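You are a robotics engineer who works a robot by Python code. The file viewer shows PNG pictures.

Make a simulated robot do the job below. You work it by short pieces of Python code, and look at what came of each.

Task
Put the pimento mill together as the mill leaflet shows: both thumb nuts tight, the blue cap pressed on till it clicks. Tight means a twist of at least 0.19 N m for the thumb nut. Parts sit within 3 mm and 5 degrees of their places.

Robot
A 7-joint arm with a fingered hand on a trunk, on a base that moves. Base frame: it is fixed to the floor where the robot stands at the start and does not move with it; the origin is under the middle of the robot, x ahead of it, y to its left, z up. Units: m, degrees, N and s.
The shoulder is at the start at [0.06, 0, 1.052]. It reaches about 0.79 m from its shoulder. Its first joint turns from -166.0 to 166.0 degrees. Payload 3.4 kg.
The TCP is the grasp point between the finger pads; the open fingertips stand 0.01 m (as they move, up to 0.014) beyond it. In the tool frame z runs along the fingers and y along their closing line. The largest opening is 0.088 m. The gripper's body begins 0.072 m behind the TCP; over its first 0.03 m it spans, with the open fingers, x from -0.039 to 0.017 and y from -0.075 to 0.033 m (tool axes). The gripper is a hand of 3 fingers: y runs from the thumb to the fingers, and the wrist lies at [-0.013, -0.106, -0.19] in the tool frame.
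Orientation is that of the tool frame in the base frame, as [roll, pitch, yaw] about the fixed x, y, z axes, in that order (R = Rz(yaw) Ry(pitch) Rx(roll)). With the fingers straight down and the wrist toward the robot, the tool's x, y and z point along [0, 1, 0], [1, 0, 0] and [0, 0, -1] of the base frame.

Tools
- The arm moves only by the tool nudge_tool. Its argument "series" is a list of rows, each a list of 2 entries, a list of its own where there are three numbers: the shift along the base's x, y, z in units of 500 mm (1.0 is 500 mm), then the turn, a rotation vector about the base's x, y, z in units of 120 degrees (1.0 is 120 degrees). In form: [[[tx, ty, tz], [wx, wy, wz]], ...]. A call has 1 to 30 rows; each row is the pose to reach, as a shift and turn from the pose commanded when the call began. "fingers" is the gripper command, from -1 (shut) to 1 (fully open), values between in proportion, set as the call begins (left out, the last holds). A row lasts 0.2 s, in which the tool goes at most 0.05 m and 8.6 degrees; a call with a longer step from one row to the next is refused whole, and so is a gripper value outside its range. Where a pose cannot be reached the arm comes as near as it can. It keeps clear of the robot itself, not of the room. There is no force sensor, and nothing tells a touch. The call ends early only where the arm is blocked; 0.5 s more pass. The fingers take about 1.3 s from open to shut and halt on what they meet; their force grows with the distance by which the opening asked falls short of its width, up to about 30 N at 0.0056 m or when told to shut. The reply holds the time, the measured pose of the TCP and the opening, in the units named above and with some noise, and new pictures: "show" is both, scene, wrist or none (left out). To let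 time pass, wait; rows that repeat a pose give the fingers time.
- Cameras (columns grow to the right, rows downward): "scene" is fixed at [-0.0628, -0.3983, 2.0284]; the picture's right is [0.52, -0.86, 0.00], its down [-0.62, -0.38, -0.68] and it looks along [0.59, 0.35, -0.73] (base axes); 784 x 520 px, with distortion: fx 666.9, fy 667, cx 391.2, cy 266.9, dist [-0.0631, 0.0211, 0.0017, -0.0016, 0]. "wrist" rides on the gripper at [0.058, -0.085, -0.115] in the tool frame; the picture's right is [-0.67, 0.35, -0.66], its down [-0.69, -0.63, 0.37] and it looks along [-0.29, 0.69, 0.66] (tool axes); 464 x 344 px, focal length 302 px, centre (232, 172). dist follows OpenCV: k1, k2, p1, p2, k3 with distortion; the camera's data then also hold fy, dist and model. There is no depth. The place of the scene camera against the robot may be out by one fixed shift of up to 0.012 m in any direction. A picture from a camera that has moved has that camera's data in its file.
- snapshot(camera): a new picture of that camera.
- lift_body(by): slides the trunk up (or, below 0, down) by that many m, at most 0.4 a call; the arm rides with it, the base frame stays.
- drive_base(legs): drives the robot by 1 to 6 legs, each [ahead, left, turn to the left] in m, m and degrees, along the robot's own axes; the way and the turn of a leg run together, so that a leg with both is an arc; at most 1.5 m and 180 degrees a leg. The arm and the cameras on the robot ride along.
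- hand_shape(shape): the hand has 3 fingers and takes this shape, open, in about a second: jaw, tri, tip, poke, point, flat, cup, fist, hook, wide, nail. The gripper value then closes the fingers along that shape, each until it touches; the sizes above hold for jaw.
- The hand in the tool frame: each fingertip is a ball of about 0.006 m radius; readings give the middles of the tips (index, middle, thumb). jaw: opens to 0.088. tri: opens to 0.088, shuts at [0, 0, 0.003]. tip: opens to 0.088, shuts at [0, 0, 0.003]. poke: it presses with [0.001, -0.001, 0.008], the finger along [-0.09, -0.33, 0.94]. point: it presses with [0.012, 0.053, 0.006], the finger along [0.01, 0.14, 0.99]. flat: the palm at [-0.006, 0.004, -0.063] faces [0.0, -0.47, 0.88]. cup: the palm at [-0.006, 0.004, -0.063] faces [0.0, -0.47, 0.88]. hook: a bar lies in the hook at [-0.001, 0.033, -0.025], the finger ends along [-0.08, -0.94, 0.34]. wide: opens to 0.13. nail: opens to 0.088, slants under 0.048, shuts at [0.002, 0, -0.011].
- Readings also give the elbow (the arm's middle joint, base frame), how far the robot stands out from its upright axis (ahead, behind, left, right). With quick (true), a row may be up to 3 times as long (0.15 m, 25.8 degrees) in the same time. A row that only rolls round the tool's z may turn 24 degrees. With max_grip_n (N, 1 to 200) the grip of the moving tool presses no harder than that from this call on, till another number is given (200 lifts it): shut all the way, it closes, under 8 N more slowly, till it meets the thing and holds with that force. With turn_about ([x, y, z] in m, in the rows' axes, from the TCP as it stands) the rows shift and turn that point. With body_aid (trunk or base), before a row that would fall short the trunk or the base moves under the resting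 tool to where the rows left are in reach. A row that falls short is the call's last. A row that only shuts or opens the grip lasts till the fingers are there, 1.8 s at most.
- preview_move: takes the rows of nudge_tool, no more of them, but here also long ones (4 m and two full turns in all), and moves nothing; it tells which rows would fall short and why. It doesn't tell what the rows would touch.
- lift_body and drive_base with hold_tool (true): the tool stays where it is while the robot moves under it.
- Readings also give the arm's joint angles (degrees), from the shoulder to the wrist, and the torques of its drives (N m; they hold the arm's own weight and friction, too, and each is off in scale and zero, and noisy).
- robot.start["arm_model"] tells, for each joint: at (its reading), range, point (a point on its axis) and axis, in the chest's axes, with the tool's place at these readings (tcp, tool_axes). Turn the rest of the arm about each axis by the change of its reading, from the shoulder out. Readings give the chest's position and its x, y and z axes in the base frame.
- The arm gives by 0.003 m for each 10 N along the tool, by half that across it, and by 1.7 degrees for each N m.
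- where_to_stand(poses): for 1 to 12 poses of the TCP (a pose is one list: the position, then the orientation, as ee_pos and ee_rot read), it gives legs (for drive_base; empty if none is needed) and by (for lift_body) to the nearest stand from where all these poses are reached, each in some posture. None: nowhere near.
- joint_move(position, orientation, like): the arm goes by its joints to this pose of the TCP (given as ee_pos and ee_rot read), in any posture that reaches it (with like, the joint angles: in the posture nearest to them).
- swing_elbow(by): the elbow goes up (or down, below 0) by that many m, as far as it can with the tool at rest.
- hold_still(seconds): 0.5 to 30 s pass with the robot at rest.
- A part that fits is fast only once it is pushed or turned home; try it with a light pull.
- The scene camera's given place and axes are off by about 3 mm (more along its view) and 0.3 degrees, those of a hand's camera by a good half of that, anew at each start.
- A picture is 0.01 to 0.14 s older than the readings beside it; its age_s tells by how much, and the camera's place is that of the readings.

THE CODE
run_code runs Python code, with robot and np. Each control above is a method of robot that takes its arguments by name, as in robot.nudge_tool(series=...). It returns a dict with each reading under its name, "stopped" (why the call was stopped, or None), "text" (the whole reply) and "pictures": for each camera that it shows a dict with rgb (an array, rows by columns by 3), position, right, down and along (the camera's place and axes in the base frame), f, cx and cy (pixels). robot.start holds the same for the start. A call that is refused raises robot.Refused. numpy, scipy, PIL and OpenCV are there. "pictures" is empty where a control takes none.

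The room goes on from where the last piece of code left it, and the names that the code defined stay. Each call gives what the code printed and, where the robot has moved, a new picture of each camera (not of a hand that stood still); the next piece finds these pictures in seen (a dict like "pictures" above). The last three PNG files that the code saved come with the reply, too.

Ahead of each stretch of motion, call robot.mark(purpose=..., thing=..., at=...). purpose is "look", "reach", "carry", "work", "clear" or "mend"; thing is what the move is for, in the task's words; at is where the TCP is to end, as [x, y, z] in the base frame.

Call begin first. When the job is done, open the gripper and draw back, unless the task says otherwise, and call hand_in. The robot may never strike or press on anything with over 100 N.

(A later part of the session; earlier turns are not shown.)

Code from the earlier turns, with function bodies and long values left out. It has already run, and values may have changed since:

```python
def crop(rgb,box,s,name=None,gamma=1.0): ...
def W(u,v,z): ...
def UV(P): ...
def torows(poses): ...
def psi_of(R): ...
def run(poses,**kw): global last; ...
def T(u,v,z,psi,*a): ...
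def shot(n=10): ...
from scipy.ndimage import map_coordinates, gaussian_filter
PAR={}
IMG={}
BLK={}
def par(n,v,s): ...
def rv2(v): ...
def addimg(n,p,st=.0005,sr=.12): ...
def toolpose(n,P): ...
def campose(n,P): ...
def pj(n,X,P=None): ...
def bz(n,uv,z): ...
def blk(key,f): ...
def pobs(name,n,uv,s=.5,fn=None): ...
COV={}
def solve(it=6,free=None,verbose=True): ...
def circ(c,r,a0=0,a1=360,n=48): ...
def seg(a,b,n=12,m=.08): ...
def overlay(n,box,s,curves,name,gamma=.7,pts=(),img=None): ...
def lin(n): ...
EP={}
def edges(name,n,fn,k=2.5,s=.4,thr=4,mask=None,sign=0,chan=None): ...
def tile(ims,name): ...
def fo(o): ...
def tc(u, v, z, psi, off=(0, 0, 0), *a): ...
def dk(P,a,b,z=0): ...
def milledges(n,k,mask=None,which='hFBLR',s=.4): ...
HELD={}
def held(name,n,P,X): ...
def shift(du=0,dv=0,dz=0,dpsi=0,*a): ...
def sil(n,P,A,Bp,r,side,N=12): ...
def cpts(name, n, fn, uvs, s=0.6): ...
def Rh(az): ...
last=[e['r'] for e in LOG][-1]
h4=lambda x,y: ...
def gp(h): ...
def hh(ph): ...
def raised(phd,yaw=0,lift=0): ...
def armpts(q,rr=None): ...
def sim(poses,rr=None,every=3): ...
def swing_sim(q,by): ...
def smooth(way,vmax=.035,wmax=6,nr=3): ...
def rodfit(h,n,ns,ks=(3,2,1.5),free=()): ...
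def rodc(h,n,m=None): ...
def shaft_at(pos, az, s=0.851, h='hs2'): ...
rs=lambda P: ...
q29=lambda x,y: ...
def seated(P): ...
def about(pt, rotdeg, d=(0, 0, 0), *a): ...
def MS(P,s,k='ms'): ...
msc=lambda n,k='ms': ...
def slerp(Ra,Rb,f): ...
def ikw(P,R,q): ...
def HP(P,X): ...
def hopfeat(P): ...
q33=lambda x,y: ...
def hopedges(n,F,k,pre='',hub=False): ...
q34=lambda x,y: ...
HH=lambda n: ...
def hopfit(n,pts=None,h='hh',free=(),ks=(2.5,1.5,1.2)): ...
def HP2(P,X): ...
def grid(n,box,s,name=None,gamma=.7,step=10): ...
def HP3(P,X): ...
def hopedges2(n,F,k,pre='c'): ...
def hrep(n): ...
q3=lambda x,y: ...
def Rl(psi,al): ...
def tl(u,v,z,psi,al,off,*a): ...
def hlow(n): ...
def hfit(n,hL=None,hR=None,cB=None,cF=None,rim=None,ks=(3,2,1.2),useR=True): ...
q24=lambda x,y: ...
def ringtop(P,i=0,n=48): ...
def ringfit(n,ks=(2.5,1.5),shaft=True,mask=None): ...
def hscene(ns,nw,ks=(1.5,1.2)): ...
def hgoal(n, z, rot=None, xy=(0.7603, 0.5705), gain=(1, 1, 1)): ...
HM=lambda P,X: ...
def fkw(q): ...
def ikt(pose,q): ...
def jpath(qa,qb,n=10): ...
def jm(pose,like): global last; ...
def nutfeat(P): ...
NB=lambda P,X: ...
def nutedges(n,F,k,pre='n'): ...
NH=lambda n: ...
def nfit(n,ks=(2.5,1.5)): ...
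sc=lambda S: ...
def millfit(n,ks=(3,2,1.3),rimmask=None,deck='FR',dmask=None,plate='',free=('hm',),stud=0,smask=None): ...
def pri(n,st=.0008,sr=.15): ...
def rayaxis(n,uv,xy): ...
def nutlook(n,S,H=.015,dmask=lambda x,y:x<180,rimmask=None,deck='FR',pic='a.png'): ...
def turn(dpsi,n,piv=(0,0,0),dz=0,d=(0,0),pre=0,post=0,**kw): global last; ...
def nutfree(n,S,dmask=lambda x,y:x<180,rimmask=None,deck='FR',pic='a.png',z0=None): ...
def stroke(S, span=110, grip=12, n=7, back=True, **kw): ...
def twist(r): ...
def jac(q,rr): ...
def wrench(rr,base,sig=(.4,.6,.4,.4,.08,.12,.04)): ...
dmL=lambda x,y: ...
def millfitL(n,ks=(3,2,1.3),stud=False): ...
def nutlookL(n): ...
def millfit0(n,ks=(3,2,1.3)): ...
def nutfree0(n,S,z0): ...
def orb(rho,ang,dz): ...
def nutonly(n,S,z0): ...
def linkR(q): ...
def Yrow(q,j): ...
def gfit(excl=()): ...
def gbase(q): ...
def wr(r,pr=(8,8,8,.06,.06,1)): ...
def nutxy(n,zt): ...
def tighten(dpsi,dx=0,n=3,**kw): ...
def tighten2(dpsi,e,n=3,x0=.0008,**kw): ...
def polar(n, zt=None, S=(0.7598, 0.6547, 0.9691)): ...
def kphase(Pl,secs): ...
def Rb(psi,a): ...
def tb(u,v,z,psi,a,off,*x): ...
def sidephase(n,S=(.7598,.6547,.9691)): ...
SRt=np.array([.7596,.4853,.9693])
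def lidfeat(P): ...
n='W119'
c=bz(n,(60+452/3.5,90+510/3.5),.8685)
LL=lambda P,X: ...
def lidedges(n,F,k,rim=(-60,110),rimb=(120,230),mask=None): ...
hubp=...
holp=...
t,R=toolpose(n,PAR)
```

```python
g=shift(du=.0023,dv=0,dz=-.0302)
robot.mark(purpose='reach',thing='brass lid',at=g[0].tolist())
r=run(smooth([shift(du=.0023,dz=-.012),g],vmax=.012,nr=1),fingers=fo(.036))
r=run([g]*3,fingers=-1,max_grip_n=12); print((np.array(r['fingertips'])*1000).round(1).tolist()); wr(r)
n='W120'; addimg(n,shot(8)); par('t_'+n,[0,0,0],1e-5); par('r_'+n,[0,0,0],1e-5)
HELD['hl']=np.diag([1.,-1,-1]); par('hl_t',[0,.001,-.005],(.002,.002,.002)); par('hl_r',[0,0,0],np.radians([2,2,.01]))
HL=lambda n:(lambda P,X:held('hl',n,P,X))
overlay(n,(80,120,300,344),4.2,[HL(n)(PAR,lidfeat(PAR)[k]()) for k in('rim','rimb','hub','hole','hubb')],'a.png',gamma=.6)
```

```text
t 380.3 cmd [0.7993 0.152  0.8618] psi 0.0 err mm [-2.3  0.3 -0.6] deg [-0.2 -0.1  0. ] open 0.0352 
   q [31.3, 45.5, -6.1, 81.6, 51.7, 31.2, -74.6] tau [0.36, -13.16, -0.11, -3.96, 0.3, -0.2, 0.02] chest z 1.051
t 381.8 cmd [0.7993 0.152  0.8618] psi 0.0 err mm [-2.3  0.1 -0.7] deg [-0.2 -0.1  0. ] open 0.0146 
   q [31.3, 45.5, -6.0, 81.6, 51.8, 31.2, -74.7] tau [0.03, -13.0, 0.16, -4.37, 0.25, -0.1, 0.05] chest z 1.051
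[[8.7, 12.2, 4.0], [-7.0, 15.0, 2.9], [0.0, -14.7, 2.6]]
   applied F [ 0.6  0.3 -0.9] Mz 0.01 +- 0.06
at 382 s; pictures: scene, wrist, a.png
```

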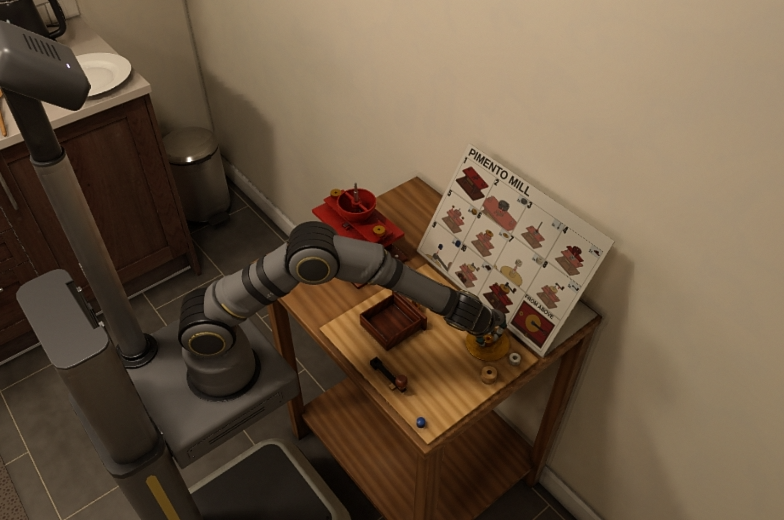

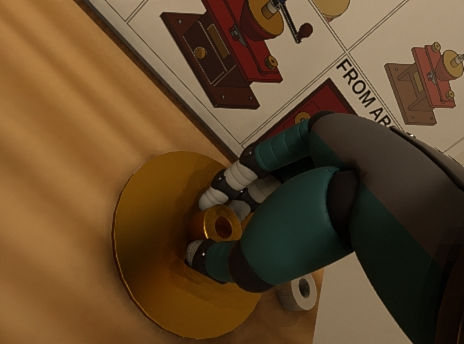

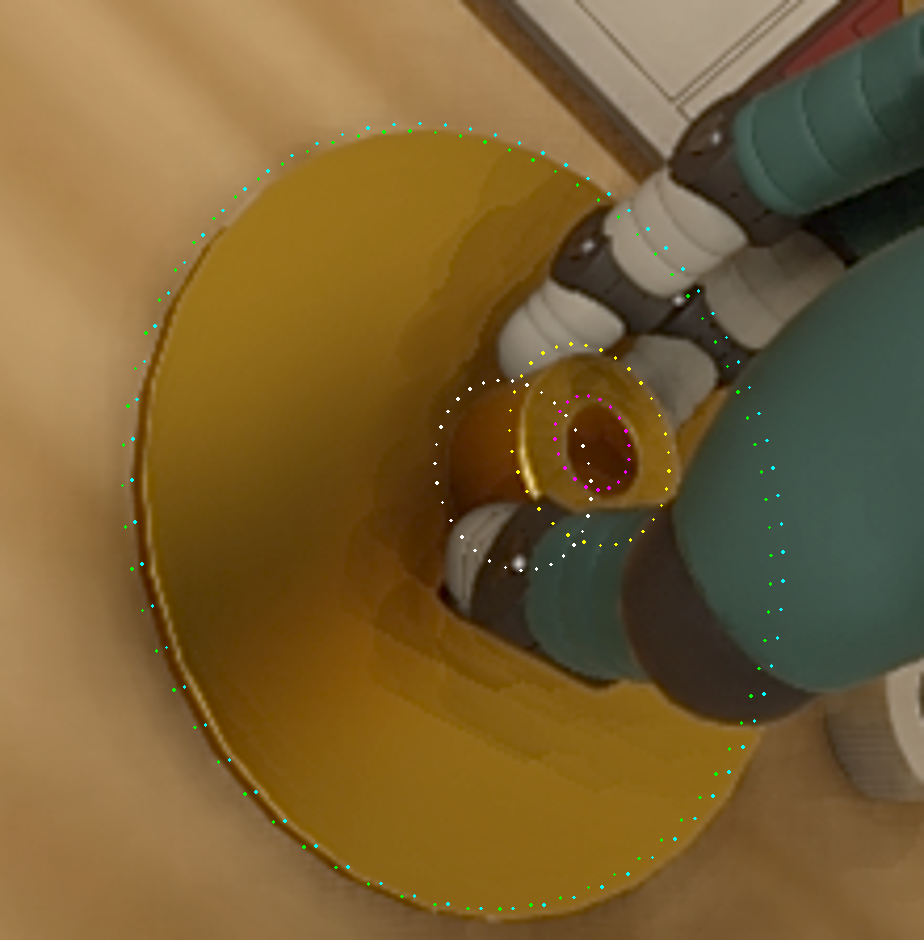

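```python
def lidfit(n,ks=(4,2.5,1.3),name='hl',hole=True,show=None,mask=None):
    for k in [k for k in BLK if name+'_t' in BLK[k][1]]: BLK.pop(k); EP.pop(k,None)
    F=lambda P,X:held(name,n,P,X); psi=psi_of(IMG[n]['cmd'][1])
    par(name+'_t',PAR[name+'_t'],.003); par(name+'_r',PAR[name+'_r'],np.radians([3,3,.01]))
    mk=lambda x,y:not(x>218 and y<295) and y<341 and (mask is None or mask(x,y))
    # object angles: HELD = diag(1,-1,-1): x = tool x, y = -tool y
    for k in ks:
        edges('lrim',n,lambda P:F(P,lidfeat(P)['rim'](-100,-15,22)),k=k,mask=mk)
        edges('lrim2',n,lambda P:F(P,lidfeat(P)['rim'](125,200,20)),k=k,mask=mk)
        edges('lrimb',n,lambda P:F(P,lidfeat(P)['rimb'](0,110,28)),k=k,mask=mk,sign=0,chan=(0,0,1))
        if hole and k<1.6: edges('lhole',n,lambda P:F(P,circ([0,0,0],.0055,n=20)),k=1.0,s=.7,chan=(0,1,0))
        solve(2,free=[name+'_t',name+'_r'],verbose=k==ks[-1])
    Ro=rv2(PAR[name+'_r'])@HELD[name]; bot=PAR[name+'_t']+Ro@np.array([0,0,-.0175])
    print('lid top in tool',(PAR[name+'_t']*1000).round(2),(COV[name+'_t']*1000).round(2),'tilt',np.degrees(PAR[name+'_r']).round(2),'bottom',(bot*1000).round(2))
    if show: overlay(n,(80,120,300,344),4.2,[F(PAR,lidfeat(PAR)[k]()) for k in('rim','rimb','hub','hole','hubb')],show,gamma=.6,pts=np.vstack([v for k,v in EP.items() if k[1]==n]))
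    return bot
PAR['hl_t'][:]=[-.0015,.001,-.005]
lidfit('W120',show='a.png')
def tipcirc(r):
    f=np.array(r['fingertips'])[:,:2]; A=np.c_[2*f,np.ones(3)]; s=np.linalg.solve(A,(f**2).sum(1)); return (s[:2]*1000).round(1),round(float(np.sqrt(s[2]+s[0]**2+s[1]**2))*1000,1)
print(tipcirc(last))
```

```text
rms 0.38 75
lid top in tool [-1.44  0.57 -5.54] [0.09 0.08 0.13] tilt [ 0.02  0.07 -0.  ] bottom [-1.42  0.56 11.96]
(array([-1.5,  0.6]), 15.4)
at 382 s; pictures: a.png
```

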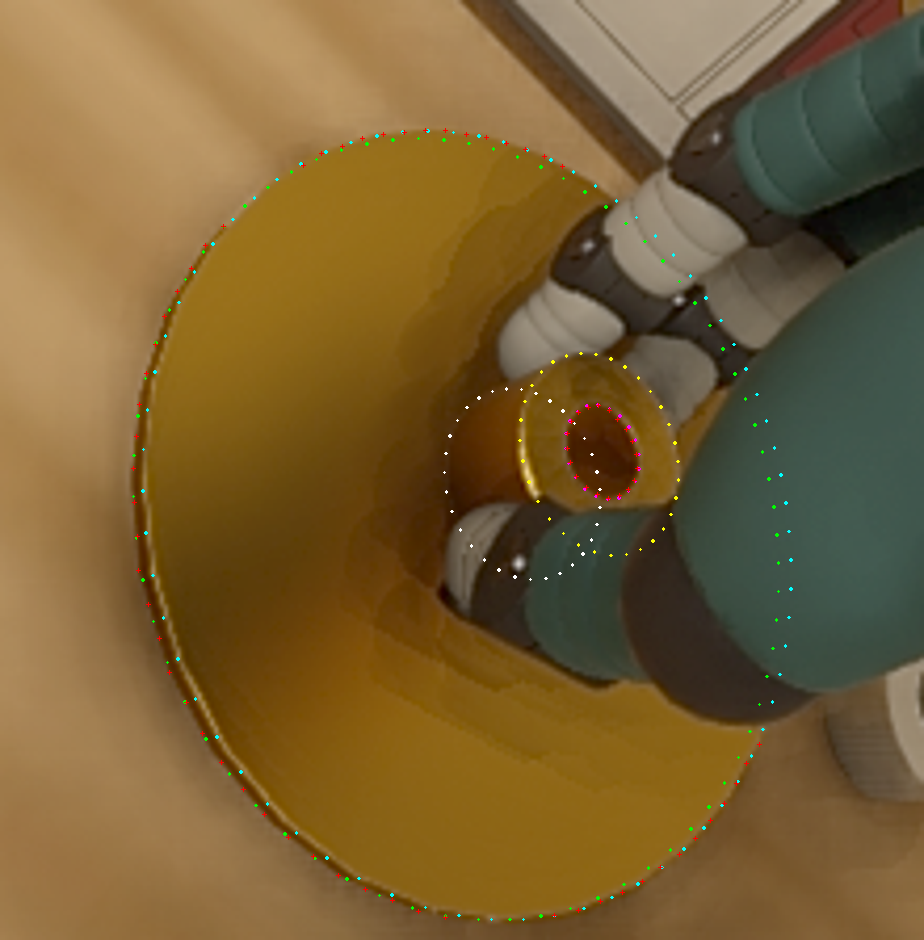

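```python
def mcurves(P=PAR):
    h=hopfeat(P); nt=[circ([.7596,.4853,.9693],.0135),circ([.7598,.6547,.9691],.0135)]
    deck=np.vstack([seg(dk(P,*a),dk(P,*b),40,0) for a,b in[((1,1),(1,-1)),((1,-1),(-1,-1)),((-1,-1),(-1,1)),((-1,1),(1,1))]])
    plate=HM(P,np.vstack([h['eL'](14),h['eR'](14),h['eF'](-.098,.098,40),h['eB'](-.098,.098,40)]))
    return [HM(P,h['rimo'](n=72)),deck,plate,np.vstack(nt),seg([.7599,.5698,.998],[.7599,.5698,1.053],14,0)]
ims=[]
for psi in(0,20,45):
    p=dict(IMG['W120']); p['cmd']=T(.76,.57,1.071,psi); addimg('Wt',p)
    ims.append(overlay('Wt',(0,0,464,344),1.15,mcurves(),None))
tile(ims,'a.png')
```

```text
at 382 s; pictures: a.png
```

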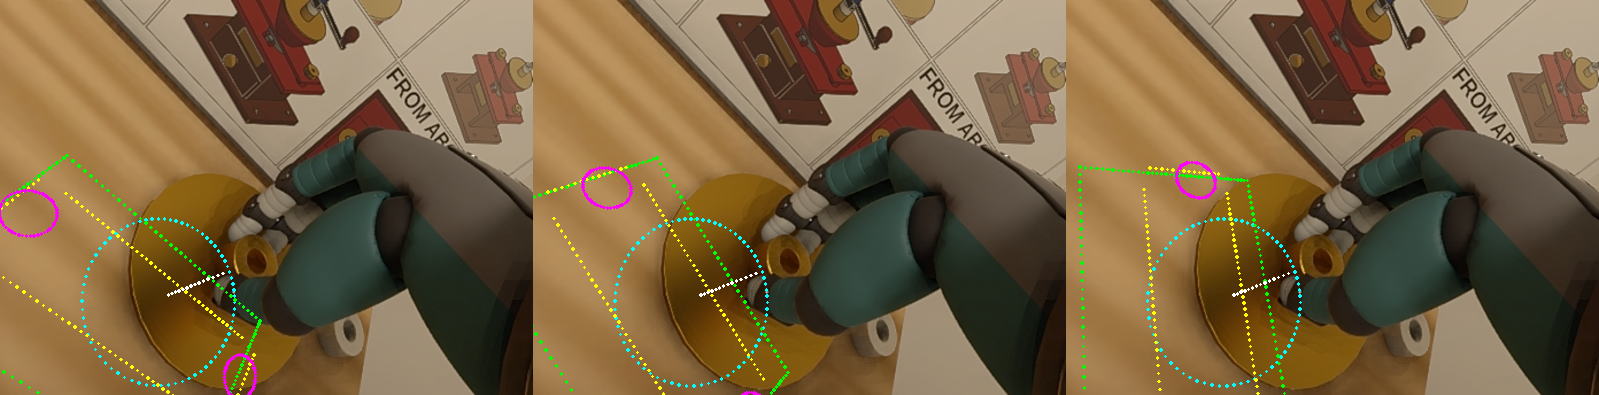

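```python
tile([overlay('W116',(0,0,260,344),2.6,mcurves(),None),overlay('W117',(0,0,260,344),2.6,mcurves(),None)],'a.png')
tile([overlay('W115',(0,100,464,344),2.6,mcurves(),None)],'b.png')
tile([grid('W116',(60,0,130,110),7,gamma=.8),grid('W117',(0,20,60,150),6,gamma=.8),grid('W115',(290,280,410,344),6,gamma=.8)],'c.png')
print([ (n,(PAR['t_'+n]*1000).round(1),(COV['t_'+n]*1000).round(2)) for n in('W63','W67') if 't_'+n in COV])
```

```text
[('W63', array([ 0.2,  0.5, -1.2]), array([0.16, 0.1 , 0.52]))]
at 382 s; pictures: a.png, b.png, c.png
```

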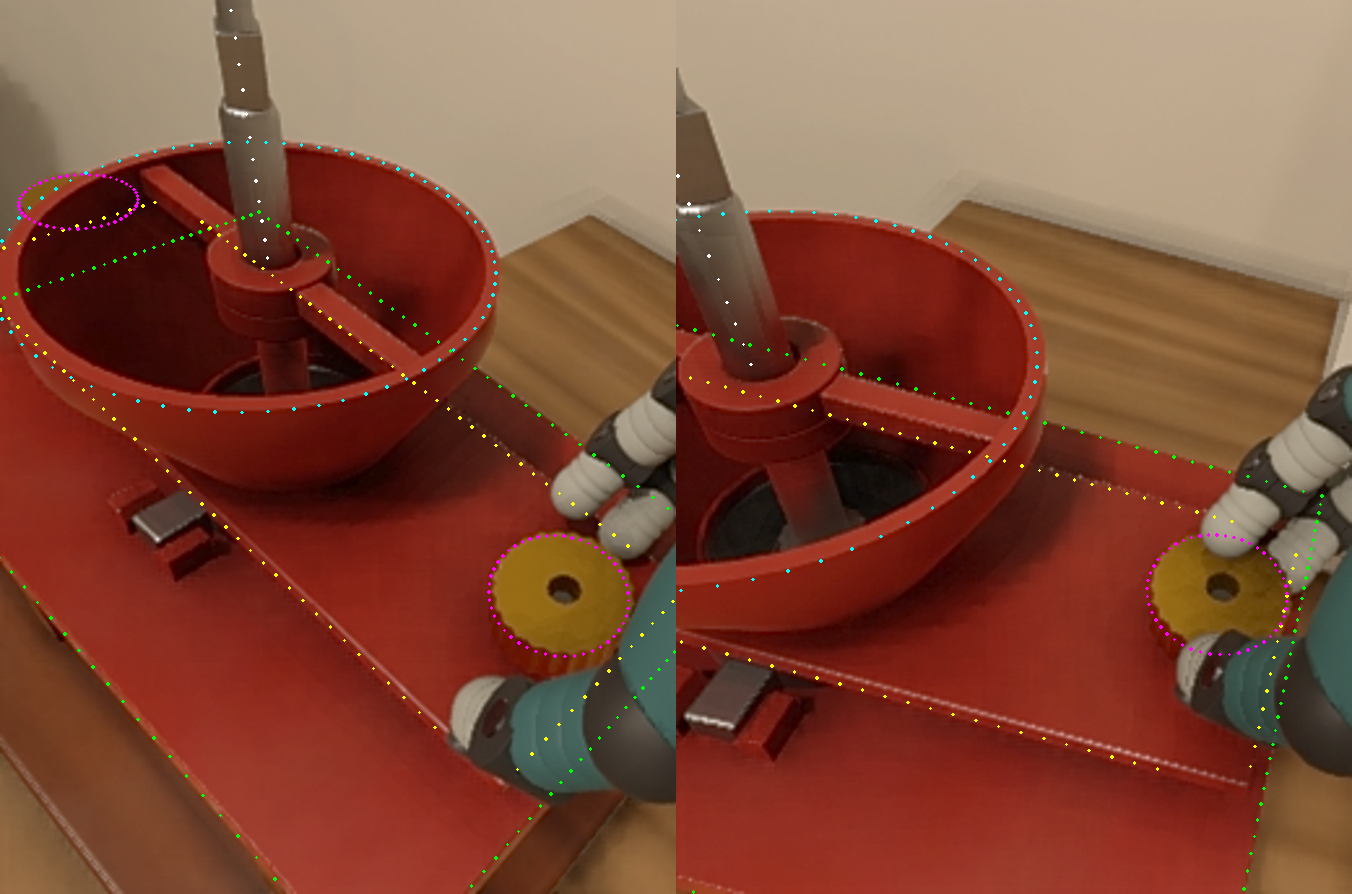

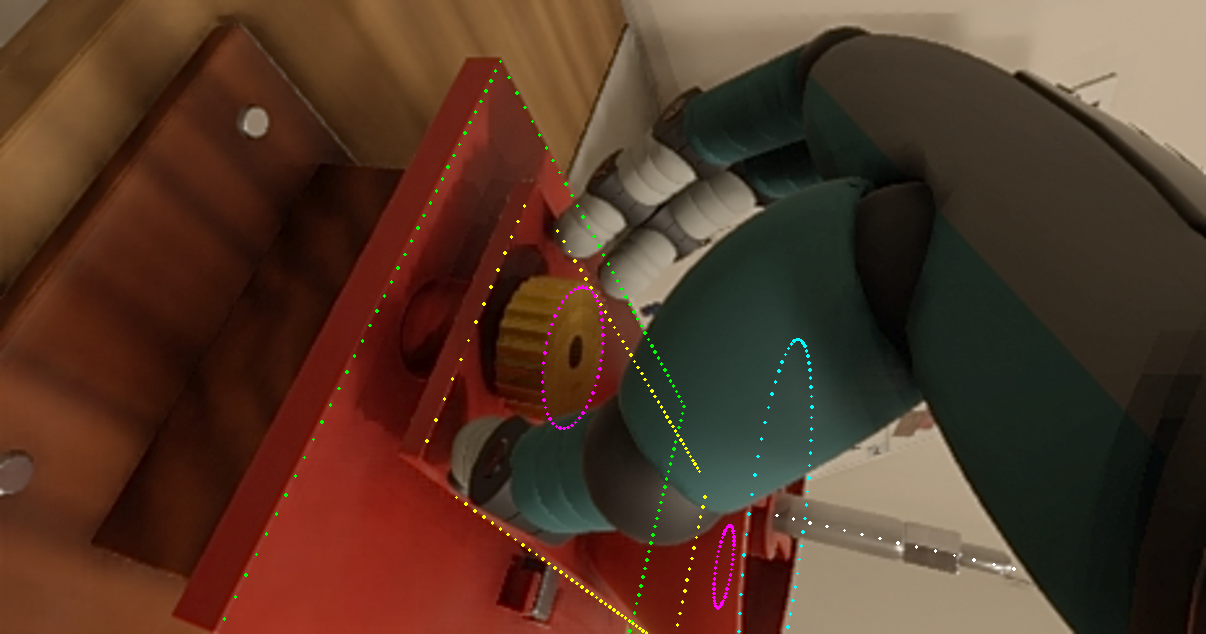

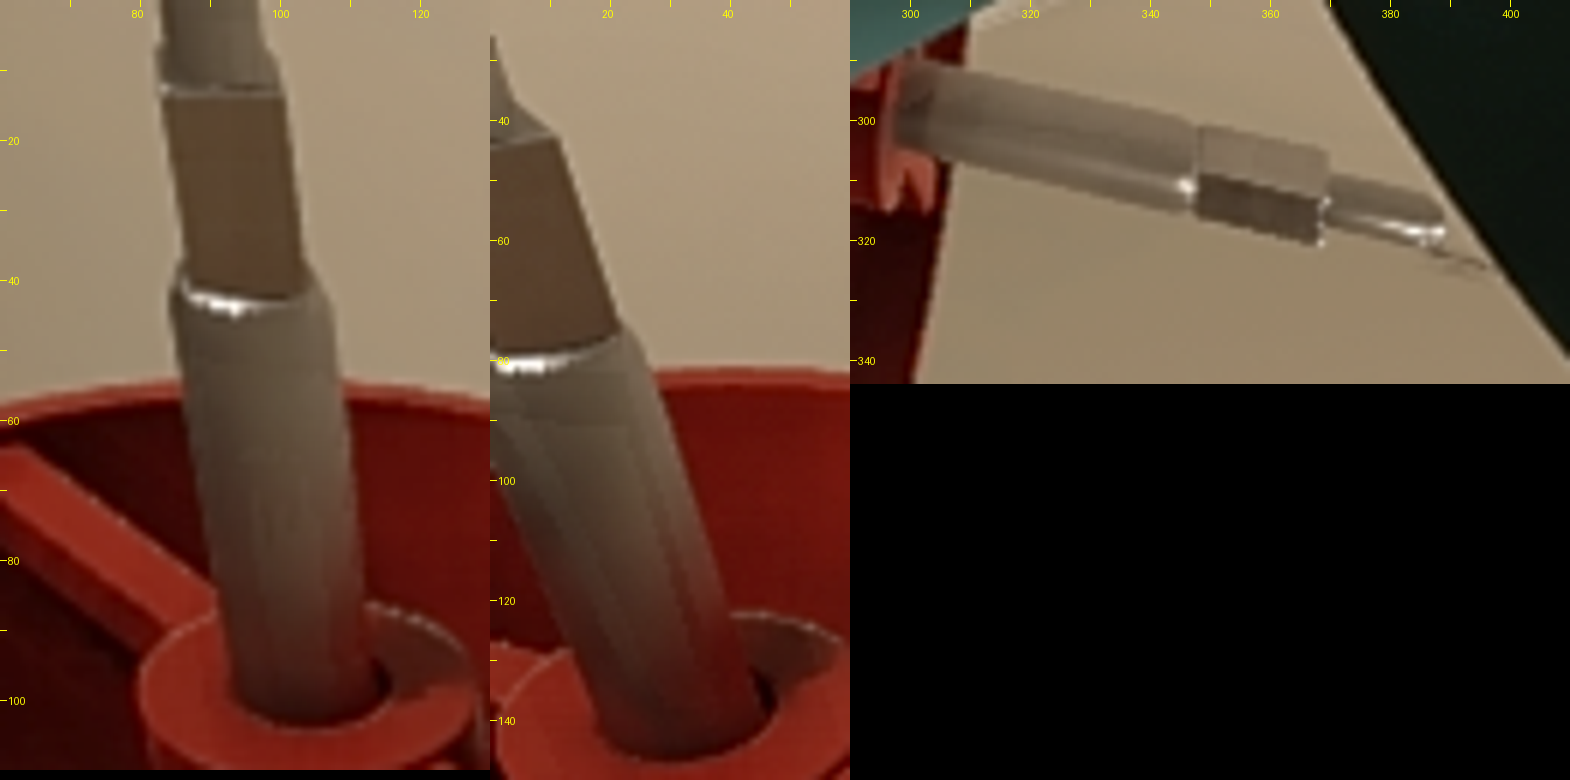

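```python
par('sx',[.7599,.5698,0,0],(.001,.001,.01,.01)); par('sq',[.0036,np.radians(12),1.027,1.039],(.0004,.3,.002,.002)); par('pin',[.0028,1.0525],(.0004,.002))
def SX(P,z): u,v,a,b=P['sx']; return np.array([u+a*(z-1.04),v+b*(z-1.04),z])
def sqc(P,i,z): h,y=P['sq'][:2]; a=y+np.pi/4+i*np.pi/2; return SX(P,z)+h*2**.5*np.array([np.cos(a),np.sin(a),0])
def shcurves(n,P=PAR):
    z0,z1=P['sq'][2:]
    return [np.vstack([sil(n,P,SX(P,1.0),SX(P,z0),.005,s,16) for s in(1,-1)]),np.vstack([seg(sqc(P,i,z0),sqc(P,i,z1),8,0) for i in range(4)]+[seg(sqc(P,i,z1),sqc(P,i+1,z1),6,0) for i in range(4)]),np.vstack([sil(n,P,SX(P,z1),SX(P,P['pin'][1]),P['pin'][0],s,8) for s in(1,-1)])]
def nutedge(n,S,k,mask=None,nm='nut'):
    edges(nm+'h',n,lambda P:circ(S,.0032,n=14),k=min(k,2),mask=mask)
SLt=np.array([.7598,.6547,.9691])
n='W116'; pri(n,.001,.25)
for k in(3,2,1.2):
    milledges(n,k,lambda x,y:y>200 and x<112,'F'); edges('mB',n,lambda P:seg(dk(P,1,-.75),dk(P,1,-.25),12),k=k,mask=lambda x,y:190<x<225)
    edges('mR',n,lambda P:seg(dk(P,-1,-1),dk(P,-.3,-1),12),k=k,mask=lambda x,y:y>312)
    edges('mrimi',n,lambda P:HM(P,hopfeat(P)['rimi'](100,290,40)),k=k)
    edges('mrimo',n,lambda P:HM(P,hopfeat(P)['rimo'](-25,95,30)),k=k,mask=lambda x,y:not 80<x<115)
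    nutedge(n,SRt,k)
    solve(2,free=['t_'+n,'r_'+n],verbose=k<1.5)
print(n,(PAR['t_'+n]*1000).round(2),np.degrees(PAR['r_'+n]).round(2))
n='W115'; pri(n,.001,.25)
for k in(3,2,1.2):
    milledges(n,k,lambda x,y:y<335,'L'); edges('mB',n,lambda P:seg(dk(P,1,.6),dk(P,1,1),12),k=k,mask=lambda x,y:y<165)
    edges('mpL',n,lambda P:HM(P,hopfeat(P)['eL'](16)),k=k)
    nutedge(n,SLt,k)
    edges('mrimo',n,lambda P:HM(P,hopfeat(P)['rimo'](0,360,120)),k=k,mask=lambda x,y:x>303 and y>308)
    solve(2,free=['t_'+n,'r_'+n],verbose=k<1.5)
print(n,(PAR['t_'+n]*1000).round(2),np.degrees(PAR['r_'+n]).round(2))
tile([overlay('W116',(60,0,130,110),6,shcurves('W116'),None),overlay('W115',(290,275,410,344),5,shcurves('W115'),None),overlay('W63',(170,0,280,110),5,shcurves('W63'),None)],'c.png')
tile([overlay('W116',(0,0,260,344),2.4,mcurves(),None),overlay('W115',(60,100,400,344),2.6,mcurves(),None)],'a.png')
```

```text
rms 0.77 98
W116 [-1.04  2.1  -1.68] [ 0.5  -0.41  0.11]
rms 0.81 65
W115 [-1.24  0.05 -0.08] [-0.85 -0.32  0.2 ]
at 382 s; pictures: c.png, a.png
```

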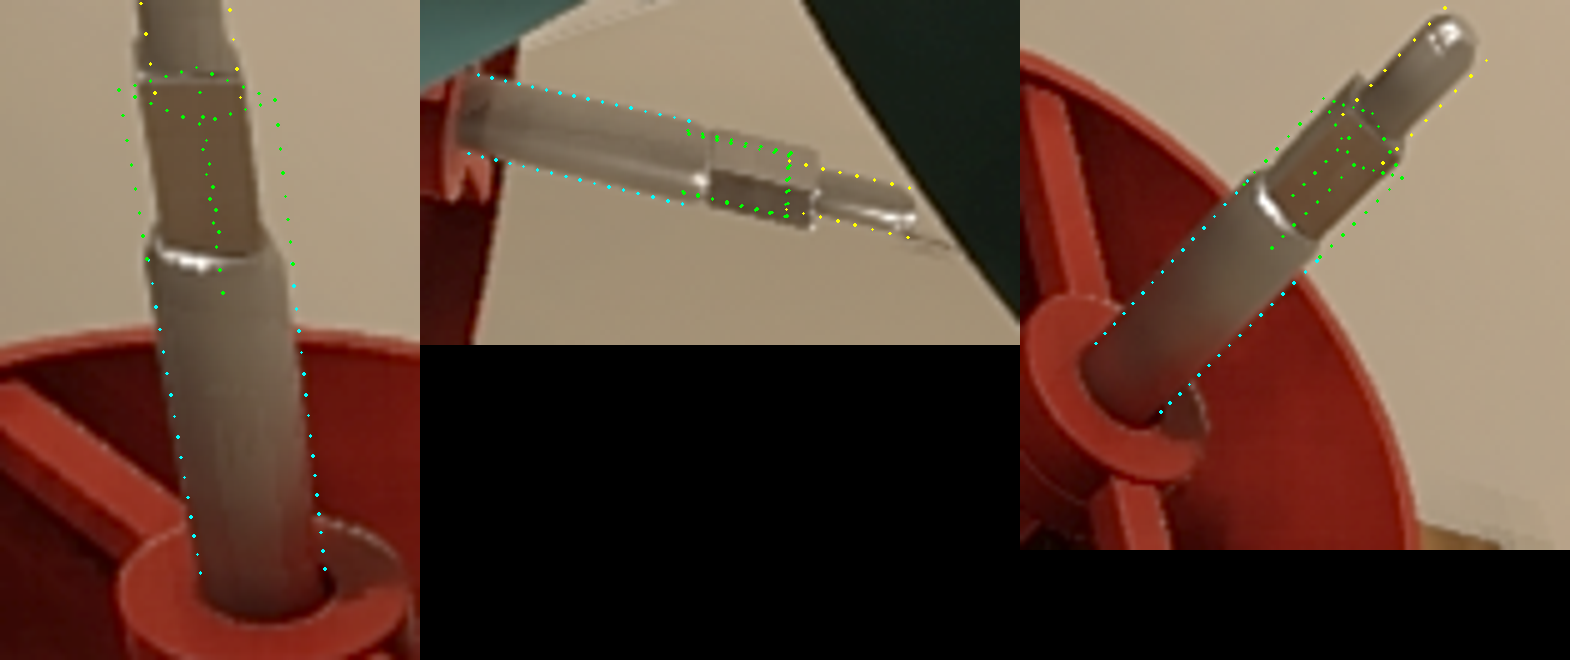

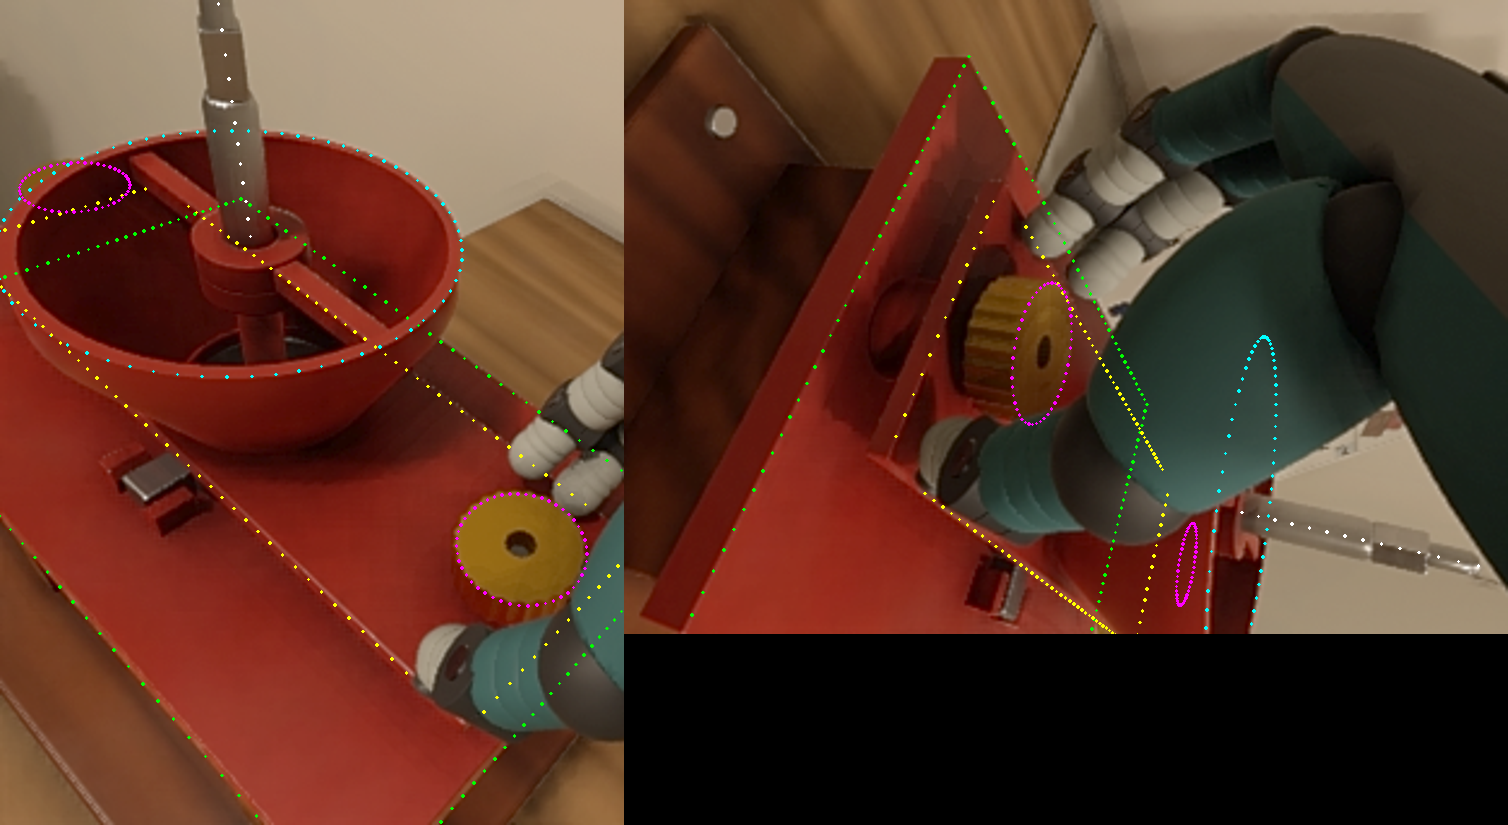

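```python
par('sq',[.0036,np.radians(57),1.0295,1.0415],(.0004,.3,.002,.002))
def corner(n,uv,which):
    z=PAR['sq'][2+which]; d=[np.linalg.norm(pj(n,sqc(PAR,i,z))[0]-uv)+1e3*np.linalg.norm(sqc(PAR,i,z)-campose(n,PAR)[0])*.3 for i in range(4)]; i=int(np.argmin(d))
    pobs('sqc%d%d'%(i,which),n,uv,.5,fn=lambda P:sqc(P,i,P['sq'][2+which])); return i
print([corner('W116',*a) for a in[((83.2,13.7),1),((100.6,13.4),1),((86.8,41),0),((103.5,41.7),0)]])
print([corner('W115',*a) for a in[((348.3,300.7),0),((369.5,305),1),((347.8,308.7),0),((369.3,313.2),1),((347.5,316),0),((368.3,321),1)]])
print([corner('W63',*a) for a in[((237.6,14.9),1),((219,37),0),((236.7,20.5),1),((229.3,47.6),0),((246.5,30.5),1)]])
BLK.pop(('mpL','W115'),None)
fr=['sx','sq','pin']+[a+n for n in('W115','W116','W63') for a in('t_','r_')]
for k in(2.5,1.5,1.2):
    for n in('W115','W116','W63'):
        for s in(1,-1):
            edges('shs%d'%s,n,lambda P,s=s,n=n:sil(n,P,SX(P,1.004),SX(P,1.027),P['shd'][0],s,12),k=k,mask=(lambda x,y:x>312) if n=='W115' else None)
            edges('pin%d'%s,n,lambda P,s=s,n=n:sil(n,P,SX(P,1.044),SX(P,1.050),P['pin'][0],s,6),k=k)
        if n!='W115': edges('mhub',n,lambda P:HM(P,hopfeat(P)['hubo'](-60,60,10)),k=min(k,1.5),thr=2)
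    solve(3,free=fr)
for k in('sx','sq','pin'): print(k,PAR[k].round(4),COV[k].round(4))
print('yaw',np.degrees(PAR['sq'][1]))
for n in('W115','W116','W63'): print(n,(PAR['t_'+n]*1000).round(2),np.degrees(PAR['r_'+n]).round(2))
print('tip',rayaxis('W115',(389.3,317.3),SX(PAR,1.053)[:2]),rayaxis('W63',(258.8,4.8),SX(PAR,1.053)[:2]))
tile([overlay('W116',(60,0,130,110),6,shcurves('W116'),None),overlay('W115',(290,275,410,344),5,shcurves('W115'),None),overlay('W63',(170,0,280,110),5,shcurves('W63'),None)],'c.png')
```

```text
[1, 2, 1, 2]
[3, 3, 0, 0, 1, 1]
[0, 1, 1, 2, 2]
rms 0.74 395
rms 0.72 395
rms 0.71 395
sx [ 0.7595  0.5698 -0.0008 -0.004 ] [0.0001 0.0002 0.0024 0.0035]
sq [0.0033 1.0181 1.0298 1.0418] [0.0001 0.0217 0.0001 0.0001]
pin [0.0027 1.0525] [0.    0.002]
yaw 58.33546628523809
W115 [-1.37  0.03  0.12] [-0.72 -0.27 -0.06]
W116 [-1.08  2.08 -1.55] [ 0.47 -0.4   0.09]
W63 [ 0.24  0.44 -1.36] [-0.09 -0.09 -0.01]
tip (array([0.7597, 0.5698, 1.0533]), array([0.24, 0.06])) (array([0.7592, 0.57  , 1.053 ]), array([-0.26,  0.25]))
at 382 s; pictures: c.png
```

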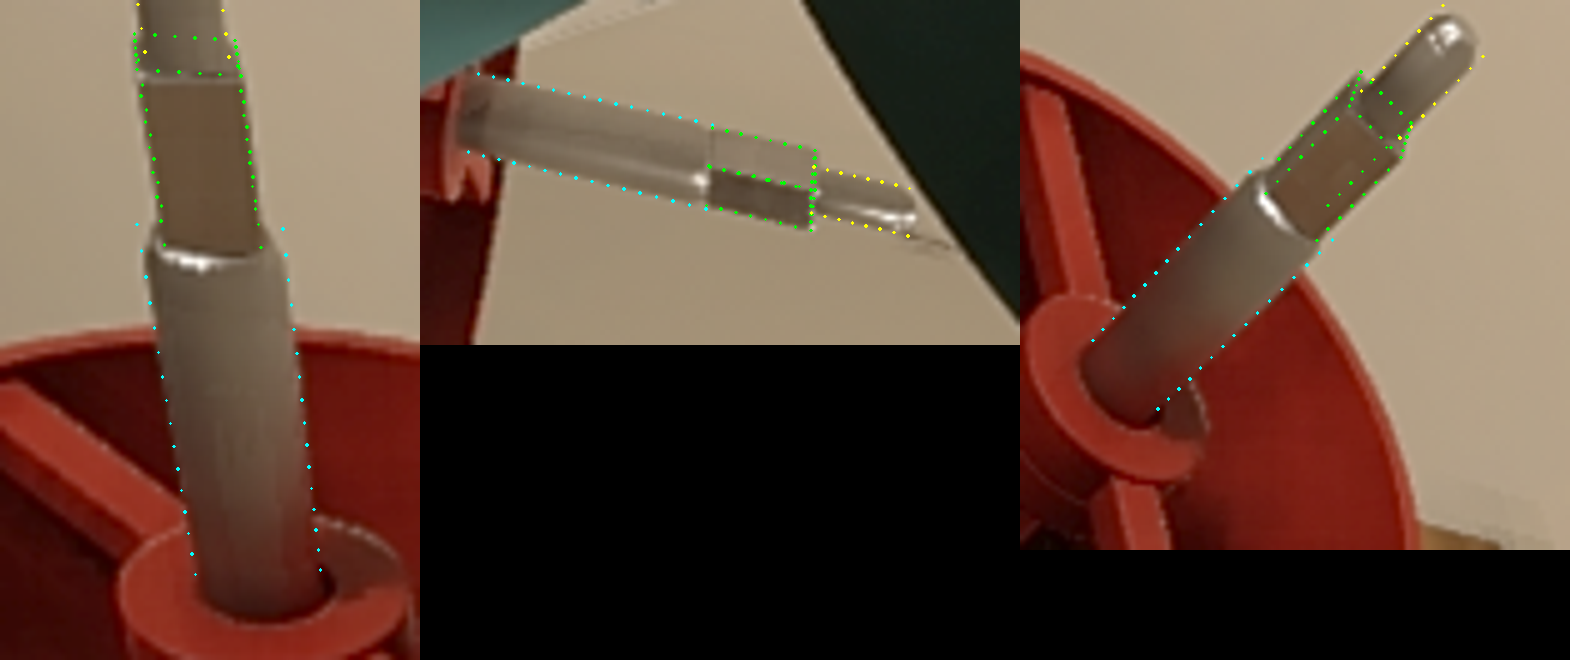

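```python
robot.mark(purpose='carry',thing='brass lid',at=W(.76,.57,1.012).tolist())
r=run([shift(dz=.004),shift(dz=.012),shift(dz=.02)]); print((np.array(r['fingertips'])*1000).round(1).tolist(),tipcirc(r)); wr(r)
def inhand(n,k=4): addimg(n,shot(k)); par('t_'+n,[0,0,0],1e-5); par('r_'+n,[0,0,0],1e-5)
inhand('W121',3); lidfit('W121')
inhand('W122',3); lidfit('W122',show='a.png')
```

```text
t 383.0 cmd [0.7993 0.152  0.8818] psi 0.0 err mm [-2.8  0.1 -0.7] deg [-0.1 -0.1  0. ] open 0.0151 
   q [30.2, 43.2, -7.6, 81.5, 49.9, 33.3, -71.8] tau [0.41, -13.08, -0.09, -4.83, 0.29, -0.16, 0.02] chest z 1.051
[[7.1, 12.2, 3.0], [-7.0, 14.8, 2.9], [-0.3, -14.8, 2.0]] (array([-2.4,  0.3]), 15.2)
   applied F [ 0.5 -0.  -0.1] Mz 0.04 +- 0.06
rms 0.62 75
lid top in tool [-1.77  0.71 -5.66] [0.09 0.08 0.13] tilt [ 0.43  1.02 -0.  ] bottom [-1.46  0.58 11.84]
rms 0.77 64
lid top in tool [-2.42  1.65 -5.76] [0.09 0.08 0.14] tilt [ 1.83  2.02 -0.  ] bottom [-1.8   1.09 11.72]
at 383 s; pictures: scene, wrist, a.png
```

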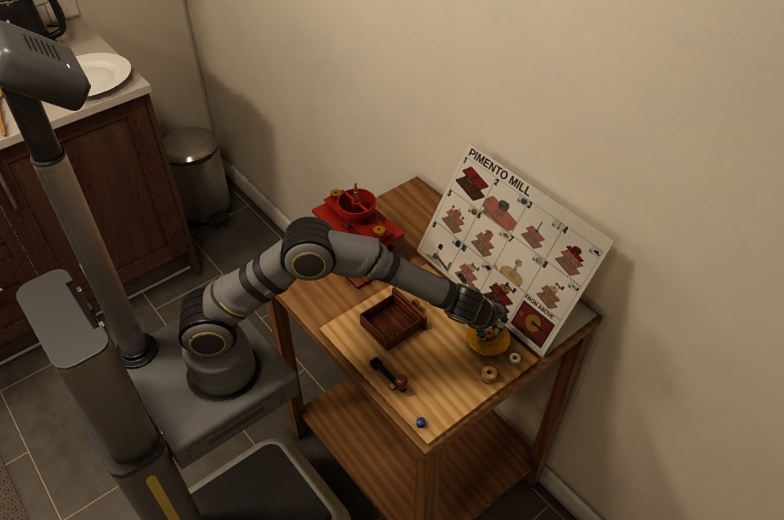

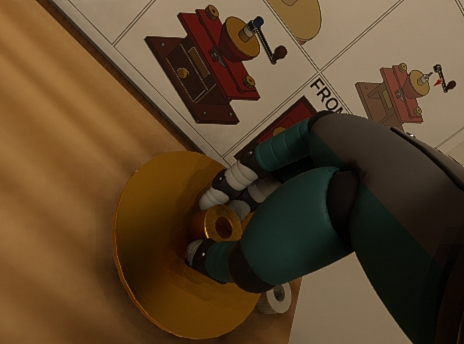

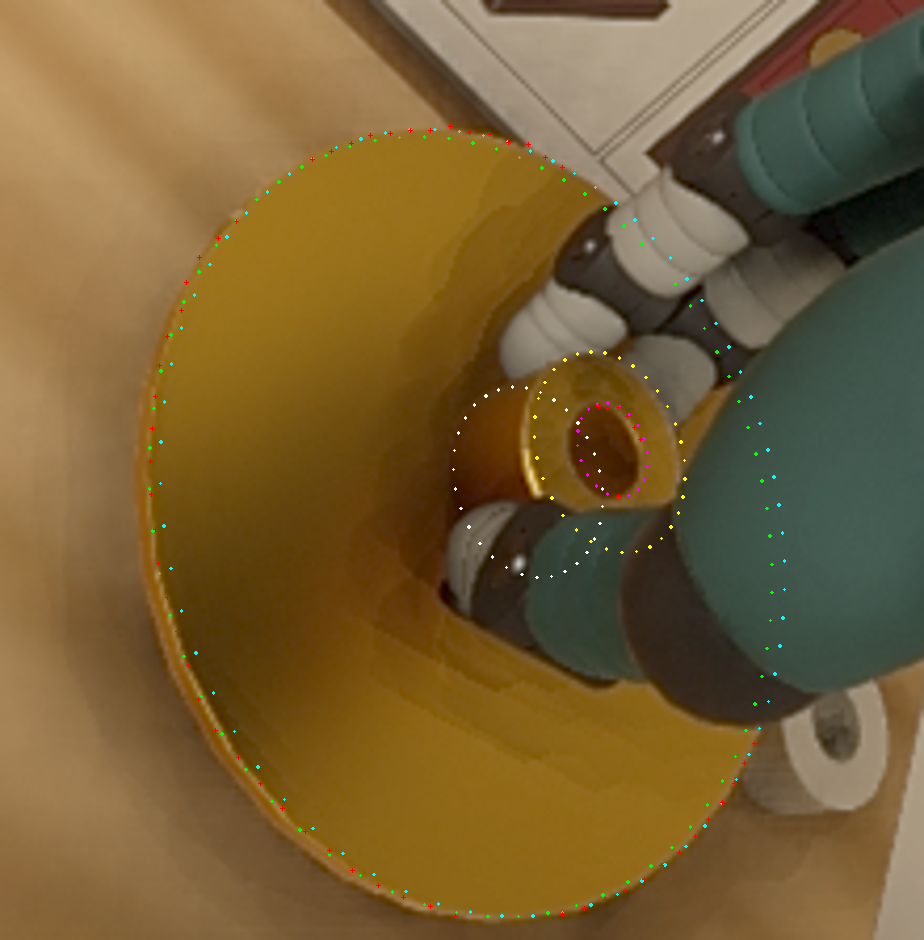

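```python
def ridge(name,n,fn,k=2,s=.4,thr=3,mask=None,chan=(.3,.5,.2),sg=1):
    uv=pj(n,fn(PAR)); tg=np.gradient(uv,axis=0); tg/=np.linalg.norm(tg,axis=1)[:,None]; nm=np.c_[tg[:,1],-tg[:,0]]
    im=lin(n)@np.array(chan); ts=np.arange(-k-2,k+2.01,.125); prof=0
    for o in(-1.5,-.75,0,.75,1.5):
        q=uv[:,None,:]+nm[:,None,:]*ts[None,:,None]+o*tg[:,None,:]-.5; prof=prof+map_coordinates(im,[q[...,1],q[...,0]],order=1,mode='nearest')/5
    g=-sg*gaussian_filter(prof,(0,6),order=(0,2))*64; idx=[];ms=[]
    for i in range(len(uv)):
        if not(2<uv[i,0]<461 and 2<uv[i,1]<341) or (mask is not None and not mask(*uv[i])): continue
        gi=g[i]; pk=[j for j in range(16,len(ts)-16) if gi[j]>=gi[j-1] and gi[j]>gi[j+1] and gi[j]>thr]
        if pk: j=max(pk,key=lambda j:gi[j]*np.exp(-.5*(ts[j]/k)**2)); idx.append(i); ms.append(uv[i]+nm[i]*ts[j])
    key=(name,n)
    if len(idx)<2: BLK.pop(key,None); EP.pop(key,None); return
    idx=np.array(idx);ms=np.array(ms);nn=nm[idx]; EP[key]=ms; se=s*max(1,np.sqrt(len(idx)/10))
    blk(key,lambda P:((pj(n,fn(P)[idx],P)-ms)*nn).sum(1)/se)
LID0=(np.array([-.00144,.00057,-.00554]),np.zeros(3))
def lidfit(n,ks=(2.5,1.5,1.2),name='hl',show=None,mask=None,init=None,rb=.0476):
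    for k in [k for k in BLK if name+'_t' in BLK[k][1]]: BLK.pop(k); EP.pop(k,None)
    F=lambda P,X:held(name,n,P,X); init=init or LID0
    par(name+'_t',init[0],.003); par(name+'_r',init[1],np.radians([3,3,.01]))
    mk=lambda x,y:not(x>218 and y<295) and y<341 and (mask is None or mask(x,y)); H=PAR['ld'][3]
    for k in ks:
        edges('lrim',n,lambda P:F(P,lidfeat(P)['rim'](-100,-25,22)),k=k,mask=mk)
        edges('lrim2',n,lambda P:F(P,lidfeat(P)['rim'](135,200,20)),k=k,mask=mk)
        ridge('lrimb',n,lambda P:F(P,circ([0,0,-H],rb,0,110,28)),k=k,mask=mk)
        ridge('lhub',n,lambda P:F(P,circ([0,0,0],.0118,-10,70,10)),k=k,s=.5)
        edges('lhole',n,lambda P:F(P,circ([0,0,0],.0055,n=20)),k=min(k,1.5),s=.6,chan=(0,1,0))
        solve(2,free=[name+'_t',name+'_r'],verbose=k==ks[-1])
    Ro=rv2(PAR[name+'_r'])@HELD[name]; bot=PAR[name+'_t']+Ro@np.array([0,0,-.0175])
    print('lid top in tool',(PAR[name+'_t']*1000).round(2),(COV[name+'_t']*1000).round(2),'tilt',np.degrees(PAR[name+'_r']).round(2),'bottom',(bot*1000).round(2))
    if show: overlay(n,(80,120,300,344),4.2,[F(PAR,lidfeat(PAR)[k]()) for k in('rim','hub','hole','hubb')],show,gamma=.6,pts=np.vstack([v for k,v in EP.items() if k[1]==n]))
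    return bot
inhand('W123',6)
for n in('W120','W121','W122','W123'): lidfit(n,show='a.png')
```

```text
rms 0.44 83
lid top in tool [-1.64  0.73 -5.39] [0.08 0.08 0.12] tilt [-0.22  0.04 -0.  ] bottom [-1.63  0.8  12.11]
rms 0.48 78
lid top in tool [-1.73  0.6  -5.65] [0.09 0.08 0.13] tilt [ 0.32  1.01 -0.  ] bottom [-1.43  0.5  11.85]
rms 0.48 78
lid top in tool [-1.73  0.6  -5.66] [0.09 0.08 0.13] tilt [ 0.32  1.01 -0.  ] bottom [-1.42  0.5  11.84]
rms 0.48 78
lid top in tool [-1.74  0.6  -5.64] [0.09 0.08 0.13] tilt [ 0.32  1.01 -0.  ] bottom [-1.43  0.51 11.86]
at 383 s; pictures: a.png
```

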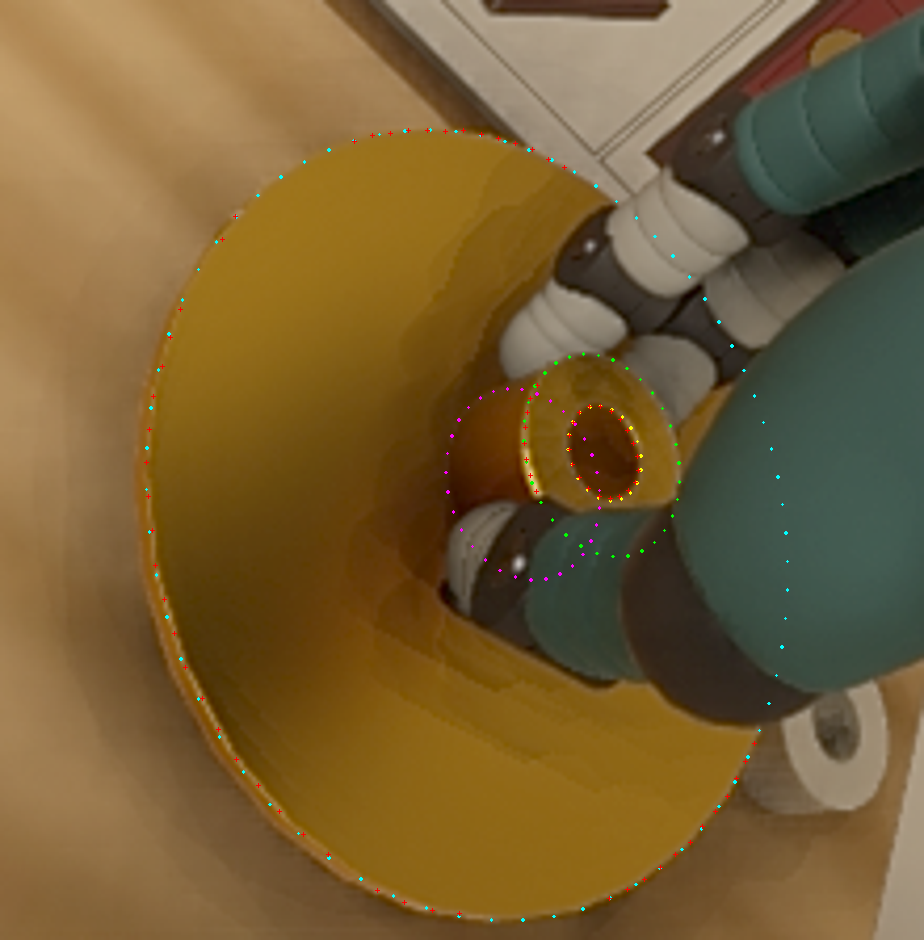

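```python
offl=(-.00145,.0005,.0119)
endp=tc(.7605,.5695,1.0615,45,offl)
way=[T(.798,.165,.92,2),T(.795,.32,1.01,20),T(.785,.45,1.074,36),tc(.765,.545,1.064,44,offl),endp]
poses=smooth(way,vmax=.036,wmax=6,nr=3); print(len(poses)); print(np.array([UV(p[0]) for p in poses]).round(3)); print(robot.preview_move(series=torows(poses))['text']); sim(poses)
r=run(poses); print((np.array(r['fingertips'])*1000).round(1).tolist(),tipcirc(r)); wr(r)
inhand('W124',6); bot=lidfit('W124',show='b.png')
addimg('W124m',dict(IMG['W124'])); pri('W124m')
overlay('W124m',(0,100,260,344),3.6,mcurves(),'a.png')
```

```text
17
[[0.799 0.154 0.887]
 [0.799 0.16  0.903]
 [0.798 0.177 0.925]
 [0.797 0.205 0.943]
 [0.797 0.236 0.961]
 [0.796 0.266 0.978]
 [0.795 0.296 0.996]
 [0.794 0.326 1.013]
 [0.792 0.357 1.028]
 [0.79  0.389 1.044]
 [0.787 0.42  1.059]
 [0.784 0.452 1.071]
 [0.777 0.485 1.075]
 [0.77  0.519 1.075]
 [0.764 0.547 1.075]
 [0.76  0.564 1.074]
 [0.759 0.57  1.073]]
every row is in reach
fingertips at the last pose, as now bent (base frame): [[0.913, 0.297, 1.07], [0.921, 0.285, 1.071], [0.891, 0.279, 1.072]]
2 [ 27.  37.  -9.  83.  47.  38. -69.] True elbow [0.464 0.33  1.239] wrist [0.693 0.158 1.115]
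5 [ 19.  25.  -8.  90.  41.  42. -66.] True elbow [0.436 0.366 1.272] wrist [0.696 0.228 1.168]
8 [ 12.  17.  -6.  92.  36.  47. -61.] True elbow [0.411 0.393 1.289] wrist [0.701 0.302 1.218]
11 [  4.  13.  -2.  89.  31.  52. -56.] True elbow [0.397 0.411 1.297] wrist [0.706 0.379 1.261]
14 [ -4.  11.   3.  91.  28.  50. -50.] True elbow [0.388 0.426 1.3  ] wrist [0.696 0.465 1.265]
16 [ -6.  11.   4.  91.  26.  48. -47.] True elbow [0.388 0.43  1.3  ] wrist [0.693 0.486 1.263]
t 387.5 cmd [0.7591 0.5702 1.0734] psi 45.0 err mm [-0.2  0.1  0.2] deg [-0.07 -0.07 -0.2 ] open 0.0153 
   q [-4.3, 11.4, 6.4, 91.9, 25.6, 48.0, -47.1] tau [0.62, -8.55, 0.06, -5.49, 0.39, -0.33, 0.0] chest z 1.0525
[[7.1, 12.2, 3.0], [-7.0, 14.8, 2.9], [0.6, -14.0, 2.6]] (array([-2.3,  0.6]), 14.9)
   applied F [ 0.2 -0.1  0.6] Mz 0.06 +- 0.06
rms 0.46 82
lid top in tool [-1.59  0.88 -5.6 ] [0.08 0.08 0.13] tilt [ 0.34  0.6  -0.  ] bottom [-1.4   0.78 11.9 ]
at 387 s; pictures: scene, wrist, b.png, a.png
```

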